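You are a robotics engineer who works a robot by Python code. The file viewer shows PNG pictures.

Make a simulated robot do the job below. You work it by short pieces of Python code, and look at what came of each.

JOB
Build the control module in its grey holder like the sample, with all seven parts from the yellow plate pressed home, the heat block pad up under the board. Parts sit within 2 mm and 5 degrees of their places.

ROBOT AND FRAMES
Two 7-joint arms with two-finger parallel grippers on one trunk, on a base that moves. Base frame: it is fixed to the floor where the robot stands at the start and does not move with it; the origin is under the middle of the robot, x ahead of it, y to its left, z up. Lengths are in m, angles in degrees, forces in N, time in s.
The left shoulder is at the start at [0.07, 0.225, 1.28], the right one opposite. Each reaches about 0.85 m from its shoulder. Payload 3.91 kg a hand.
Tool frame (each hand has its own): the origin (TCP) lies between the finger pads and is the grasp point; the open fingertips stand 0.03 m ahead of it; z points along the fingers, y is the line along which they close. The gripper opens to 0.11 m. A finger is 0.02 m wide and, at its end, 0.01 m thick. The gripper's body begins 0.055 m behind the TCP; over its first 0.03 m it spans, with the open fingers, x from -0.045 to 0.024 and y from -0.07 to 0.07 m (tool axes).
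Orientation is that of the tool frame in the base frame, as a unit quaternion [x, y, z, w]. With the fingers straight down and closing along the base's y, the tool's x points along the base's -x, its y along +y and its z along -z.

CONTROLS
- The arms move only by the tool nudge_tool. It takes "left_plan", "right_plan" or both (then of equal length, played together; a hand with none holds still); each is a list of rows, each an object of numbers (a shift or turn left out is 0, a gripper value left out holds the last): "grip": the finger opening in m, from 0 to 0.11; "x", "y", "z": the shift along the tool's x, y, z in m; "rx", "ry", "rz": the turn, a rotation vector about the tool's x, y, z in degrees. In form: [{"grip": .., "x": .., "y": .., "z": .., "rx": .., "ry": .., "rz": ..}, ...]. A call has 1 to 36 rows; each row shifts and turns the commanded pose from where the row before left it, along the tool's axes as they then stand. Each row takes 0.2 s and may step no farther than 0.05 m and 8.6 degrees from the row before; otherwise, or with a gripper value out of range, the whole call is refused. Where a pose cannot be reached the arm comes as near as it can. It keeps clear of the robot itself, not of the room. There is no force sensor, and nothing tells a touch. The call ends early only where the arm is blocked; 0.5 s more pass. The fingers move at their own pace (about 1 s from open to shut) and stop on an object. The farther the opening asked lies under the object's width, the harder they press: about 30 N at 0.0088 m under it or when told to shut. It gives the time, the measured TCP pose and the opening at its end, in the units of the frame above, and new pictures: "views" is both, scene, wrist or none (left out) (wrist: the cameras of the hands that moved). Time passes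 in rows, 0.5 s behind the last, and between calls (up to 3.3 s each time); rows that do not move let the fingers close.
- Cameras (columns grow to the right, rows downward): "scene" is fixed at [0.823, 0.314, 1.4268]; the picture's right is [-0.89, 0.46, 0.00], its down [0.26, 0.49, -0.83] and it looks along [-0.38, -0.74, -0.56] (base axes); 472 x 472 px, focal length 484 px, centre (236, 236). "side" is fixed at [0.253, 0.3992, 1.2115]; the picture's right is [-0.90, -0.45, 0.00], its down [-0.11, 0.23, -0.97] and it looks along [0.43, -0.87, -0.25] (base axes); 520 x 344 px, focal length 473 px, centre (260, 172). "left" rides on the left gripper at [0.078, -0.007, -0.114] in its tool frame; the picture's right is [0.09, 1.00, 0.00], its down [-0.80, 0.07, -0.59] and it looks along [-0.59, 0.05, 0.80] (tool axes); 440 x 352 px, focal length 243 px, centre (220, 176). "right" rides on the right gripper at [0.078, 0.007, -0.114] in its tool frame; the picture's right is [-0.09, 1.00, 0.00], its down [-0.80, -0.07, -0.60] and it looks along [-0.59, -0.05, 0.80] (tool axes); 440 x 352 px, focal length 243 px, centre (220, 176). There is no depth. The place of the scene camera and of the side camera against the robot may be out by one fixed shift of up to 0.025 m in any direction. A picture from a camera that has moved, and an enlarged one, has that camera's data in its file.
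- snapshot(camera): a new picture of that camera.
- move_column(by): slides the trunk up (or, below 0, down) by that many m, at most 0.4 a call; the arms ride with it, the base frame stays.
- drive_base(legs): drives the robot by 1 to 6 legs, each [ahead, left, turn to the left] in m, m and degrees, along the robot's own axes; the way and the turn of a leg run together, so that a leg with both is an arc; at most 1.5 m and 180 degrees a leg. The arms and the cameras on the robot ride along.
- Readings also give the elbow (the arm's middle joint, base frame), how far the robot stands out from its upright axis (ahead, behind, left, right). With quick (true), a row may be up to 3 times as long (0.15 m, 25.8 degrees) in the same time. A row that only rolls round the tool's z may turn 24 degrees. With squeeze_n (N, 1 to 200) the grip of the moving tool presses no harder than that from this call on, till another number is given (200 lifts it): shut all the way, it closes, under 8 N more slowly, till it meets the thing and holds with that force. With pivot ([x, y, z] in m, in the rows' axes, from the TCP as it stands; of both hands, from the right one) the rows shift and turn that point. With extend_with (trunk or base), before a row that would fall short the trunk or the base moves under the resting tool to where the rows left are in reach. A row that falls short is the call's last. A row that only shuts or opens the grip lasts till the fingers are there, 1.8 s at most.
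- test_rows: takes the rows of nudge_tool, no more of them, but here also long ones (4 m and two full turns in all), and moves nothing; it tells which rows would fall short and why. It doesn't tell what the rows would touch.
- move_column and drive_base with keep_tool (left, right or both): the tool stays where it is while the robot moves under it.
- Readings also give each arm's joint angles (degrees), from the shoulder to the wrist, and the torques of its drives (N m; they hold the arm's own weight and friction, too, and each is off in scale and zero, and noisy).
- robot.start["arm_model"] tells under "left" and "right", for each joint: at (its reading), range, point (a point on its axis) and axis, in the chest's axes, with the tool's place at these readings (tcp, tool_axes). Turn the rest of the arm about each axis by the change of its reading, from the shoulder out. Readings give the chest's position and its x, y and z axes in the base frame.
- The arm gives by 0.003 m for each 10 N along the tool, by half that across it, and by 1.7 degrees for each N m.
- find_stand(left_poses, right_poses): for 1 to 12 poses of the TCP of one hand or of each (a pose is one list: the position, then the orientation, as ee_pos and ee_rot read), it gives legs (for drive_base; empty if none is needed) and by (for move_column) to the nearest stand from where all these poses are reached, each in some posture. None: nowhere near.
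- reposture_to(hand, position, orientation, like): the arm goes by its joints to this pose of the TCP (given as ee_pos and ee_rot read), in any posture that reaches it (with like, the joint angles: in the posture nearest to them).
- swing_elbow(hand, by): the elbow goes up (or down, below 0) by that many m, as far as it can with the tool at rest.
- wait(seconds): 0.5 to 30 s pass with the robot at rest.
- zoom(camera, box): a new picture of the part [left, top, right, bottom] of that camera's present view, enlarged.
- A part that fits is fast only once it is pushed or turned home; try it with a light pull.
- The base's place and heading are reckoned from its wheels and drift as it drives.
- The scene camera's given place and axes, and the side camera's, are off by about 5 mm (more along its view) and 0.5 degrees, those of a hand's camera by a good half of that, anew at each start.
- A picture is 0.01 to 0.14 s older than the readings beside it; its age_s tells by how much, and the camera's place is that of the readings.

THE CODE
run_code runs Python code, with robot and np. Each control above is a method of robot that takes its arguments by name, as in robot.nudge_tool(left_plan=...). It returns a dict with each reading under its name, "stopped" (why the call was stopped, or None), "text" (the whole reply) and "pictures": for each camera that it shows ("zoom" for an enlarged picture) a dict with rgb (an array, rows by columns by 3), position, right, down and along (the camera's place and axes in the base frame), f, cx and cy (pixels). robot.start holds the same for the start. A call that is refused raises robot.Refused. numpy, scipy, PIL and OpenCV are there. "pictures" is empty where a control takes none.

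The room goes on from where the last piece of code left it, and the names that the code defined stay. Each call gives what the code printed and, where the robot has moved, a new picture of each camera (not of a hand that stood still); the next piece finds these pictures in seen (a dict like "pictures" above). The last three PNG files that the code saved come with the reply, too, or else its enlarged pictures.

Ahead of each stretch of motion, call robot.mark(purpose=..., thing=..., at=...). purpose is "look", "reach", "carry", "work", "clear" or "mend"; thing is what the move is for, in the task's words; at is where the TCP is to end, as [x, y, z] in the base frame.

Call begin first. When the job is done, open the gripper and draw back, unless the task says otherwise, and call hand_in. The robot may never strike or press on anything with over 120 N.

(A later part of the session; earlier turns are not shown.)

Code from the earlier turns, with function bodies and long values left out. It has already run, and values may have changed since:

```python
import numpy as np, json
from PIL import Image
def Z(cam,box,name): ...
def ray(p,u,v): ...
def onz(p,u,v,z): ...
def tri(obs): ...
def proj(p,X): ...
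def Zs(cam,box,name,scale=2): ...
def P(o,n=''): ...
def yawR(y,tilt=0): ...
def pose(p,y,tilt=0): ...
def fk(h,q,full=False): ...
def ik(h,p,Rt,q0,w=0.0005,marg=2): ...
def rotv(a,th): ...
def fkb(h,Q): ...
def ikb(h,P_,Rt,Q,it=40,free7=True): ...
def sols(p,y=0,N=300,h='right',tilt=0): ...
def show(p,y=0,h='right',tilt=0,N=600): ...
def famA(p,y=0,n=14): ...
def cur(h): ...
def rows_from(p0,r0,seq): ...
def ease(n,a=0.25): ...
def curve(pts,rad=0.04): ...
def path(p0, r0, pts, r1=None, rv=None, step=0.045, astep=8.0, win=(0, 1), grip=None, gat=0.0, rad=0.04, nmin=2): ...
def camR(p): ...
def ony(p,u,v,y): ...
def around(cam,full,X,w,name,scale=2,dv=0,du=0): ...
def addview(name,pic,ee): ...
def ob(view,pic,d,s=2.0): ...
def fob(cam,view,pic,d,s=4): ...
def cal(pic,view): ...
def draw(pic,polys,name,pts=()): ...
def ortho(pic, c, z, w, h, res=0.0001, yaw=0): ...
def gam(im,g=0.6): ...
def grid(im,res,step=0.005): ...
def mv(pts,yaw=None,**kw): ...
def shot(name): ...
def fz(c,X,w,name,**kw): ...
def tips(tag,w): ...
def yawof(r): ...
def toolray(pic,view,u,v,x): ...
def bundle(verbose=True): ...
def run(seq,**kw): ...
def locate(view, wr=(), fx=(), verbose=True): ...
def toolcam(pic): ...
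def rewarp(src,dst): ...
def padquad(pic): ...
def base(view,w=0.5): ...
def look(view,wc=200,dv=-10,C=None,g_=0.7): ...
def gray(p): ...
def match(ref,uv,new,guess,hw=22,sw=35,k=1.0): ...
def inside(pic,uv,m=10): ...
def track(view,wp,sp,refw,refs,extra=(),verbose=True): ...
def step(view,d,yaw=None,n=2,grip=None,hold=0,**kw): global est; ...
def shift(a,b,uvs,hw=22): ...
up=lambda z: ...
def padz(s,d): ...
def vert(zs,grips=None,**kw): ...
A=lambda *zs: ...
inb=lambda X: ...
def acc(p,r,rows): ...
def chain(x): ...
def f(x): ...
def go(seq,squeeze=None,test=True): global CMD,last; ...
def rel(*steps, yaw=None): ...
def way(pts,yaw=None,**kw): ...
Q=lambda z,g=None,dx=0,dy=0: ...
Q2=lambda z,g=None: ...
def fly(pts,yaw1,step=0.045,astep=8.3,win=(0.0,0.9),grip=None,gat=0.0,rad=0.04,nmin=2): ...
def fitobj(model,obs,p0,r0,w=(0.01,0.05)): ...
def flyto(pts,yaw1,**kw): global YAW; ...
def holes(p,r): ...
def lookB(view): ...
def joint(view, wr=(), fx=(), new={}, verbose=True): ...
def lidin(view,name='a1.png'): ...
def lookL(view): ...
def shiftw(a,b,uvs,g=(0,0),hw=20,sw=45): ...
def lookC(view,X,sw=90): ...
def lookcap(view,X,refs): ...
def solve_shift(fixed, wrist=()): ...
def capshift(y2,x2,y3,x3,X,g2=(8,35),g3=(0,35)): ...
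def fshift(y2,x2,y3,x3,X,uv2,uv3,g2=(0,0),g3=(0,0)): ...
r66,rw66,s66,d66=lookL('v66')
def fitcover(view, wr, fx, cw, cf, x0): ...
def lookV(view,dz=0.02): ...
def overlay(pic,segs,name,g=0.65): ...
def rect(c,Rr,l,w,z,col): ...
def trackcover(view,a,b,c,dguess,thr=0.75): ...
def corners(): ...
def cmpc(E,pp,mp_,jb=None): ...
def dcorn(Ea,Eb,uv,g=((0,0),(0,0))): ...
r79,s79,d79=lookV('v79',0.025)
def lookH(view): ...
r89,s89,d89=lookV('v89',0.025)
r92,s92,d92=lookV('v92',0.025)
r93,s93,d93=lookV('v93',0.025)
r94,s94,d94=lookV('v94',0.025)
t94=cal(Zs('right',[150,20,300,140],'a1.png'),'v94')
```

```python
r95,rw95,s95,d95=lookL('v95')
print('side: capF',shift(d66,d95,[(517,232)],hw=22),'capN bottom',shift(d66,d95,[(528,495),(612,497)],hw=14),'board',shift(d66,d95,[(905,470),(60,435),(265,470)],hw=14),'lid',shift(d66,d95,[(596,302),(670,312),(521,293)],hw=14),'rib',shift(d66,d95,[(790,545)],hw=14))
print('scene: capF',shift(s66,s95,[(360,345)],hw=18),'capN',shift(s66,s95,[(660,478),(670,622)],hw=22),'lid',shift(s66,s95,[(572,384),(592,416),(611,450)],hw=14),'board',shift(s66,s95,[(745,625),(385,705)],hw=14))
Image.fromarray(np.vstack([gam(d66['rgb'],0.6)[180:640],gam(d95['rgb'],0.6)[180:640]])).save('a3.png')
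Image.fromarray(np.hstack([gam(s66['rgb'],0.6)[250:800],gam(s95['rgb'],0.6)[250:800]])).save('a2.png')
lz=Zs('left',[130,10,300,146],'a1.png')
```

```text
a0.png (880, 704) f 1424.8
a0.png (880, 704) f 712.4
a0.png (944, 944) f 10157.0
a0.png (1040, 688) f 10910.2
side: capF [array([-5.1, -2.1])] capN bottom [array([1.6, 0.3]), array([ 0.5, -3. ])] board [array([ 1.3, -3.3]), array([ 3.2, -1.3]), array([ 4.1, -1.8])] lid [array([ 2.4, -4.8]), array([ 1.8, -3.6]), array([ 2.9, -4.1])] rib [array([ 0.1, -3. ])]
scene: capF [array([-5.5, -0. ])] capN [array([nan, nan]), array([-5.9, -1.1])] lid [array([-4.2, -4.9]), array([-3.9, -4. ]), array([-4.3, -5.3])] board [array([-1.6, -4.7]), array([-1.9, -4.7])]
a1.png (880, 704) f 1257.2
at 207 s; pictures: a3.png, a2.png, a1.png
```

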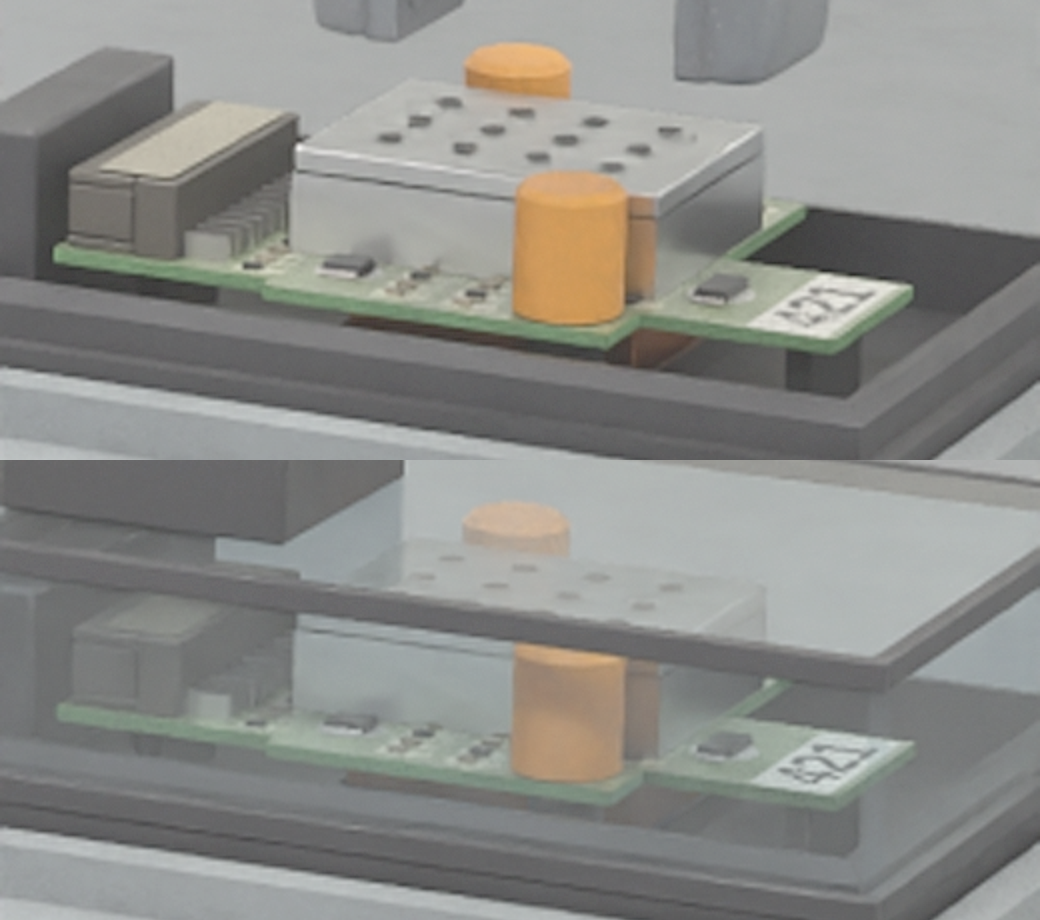

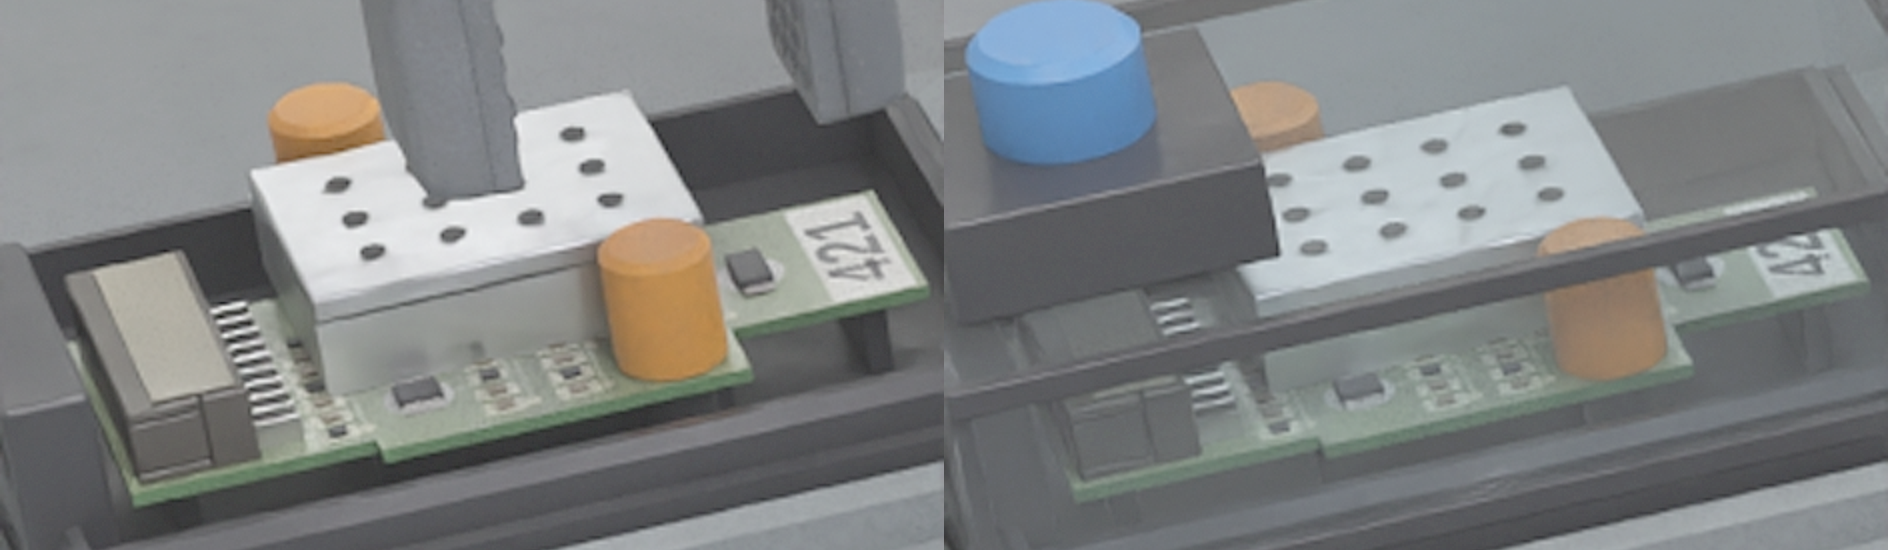

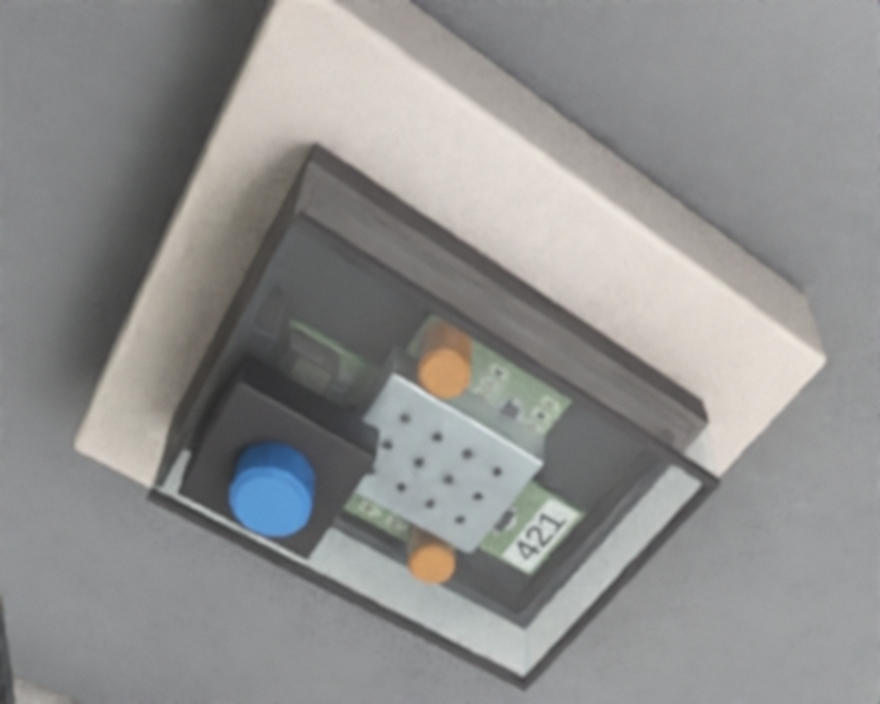

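Request:
hand_in()

```text
Handed in.
```

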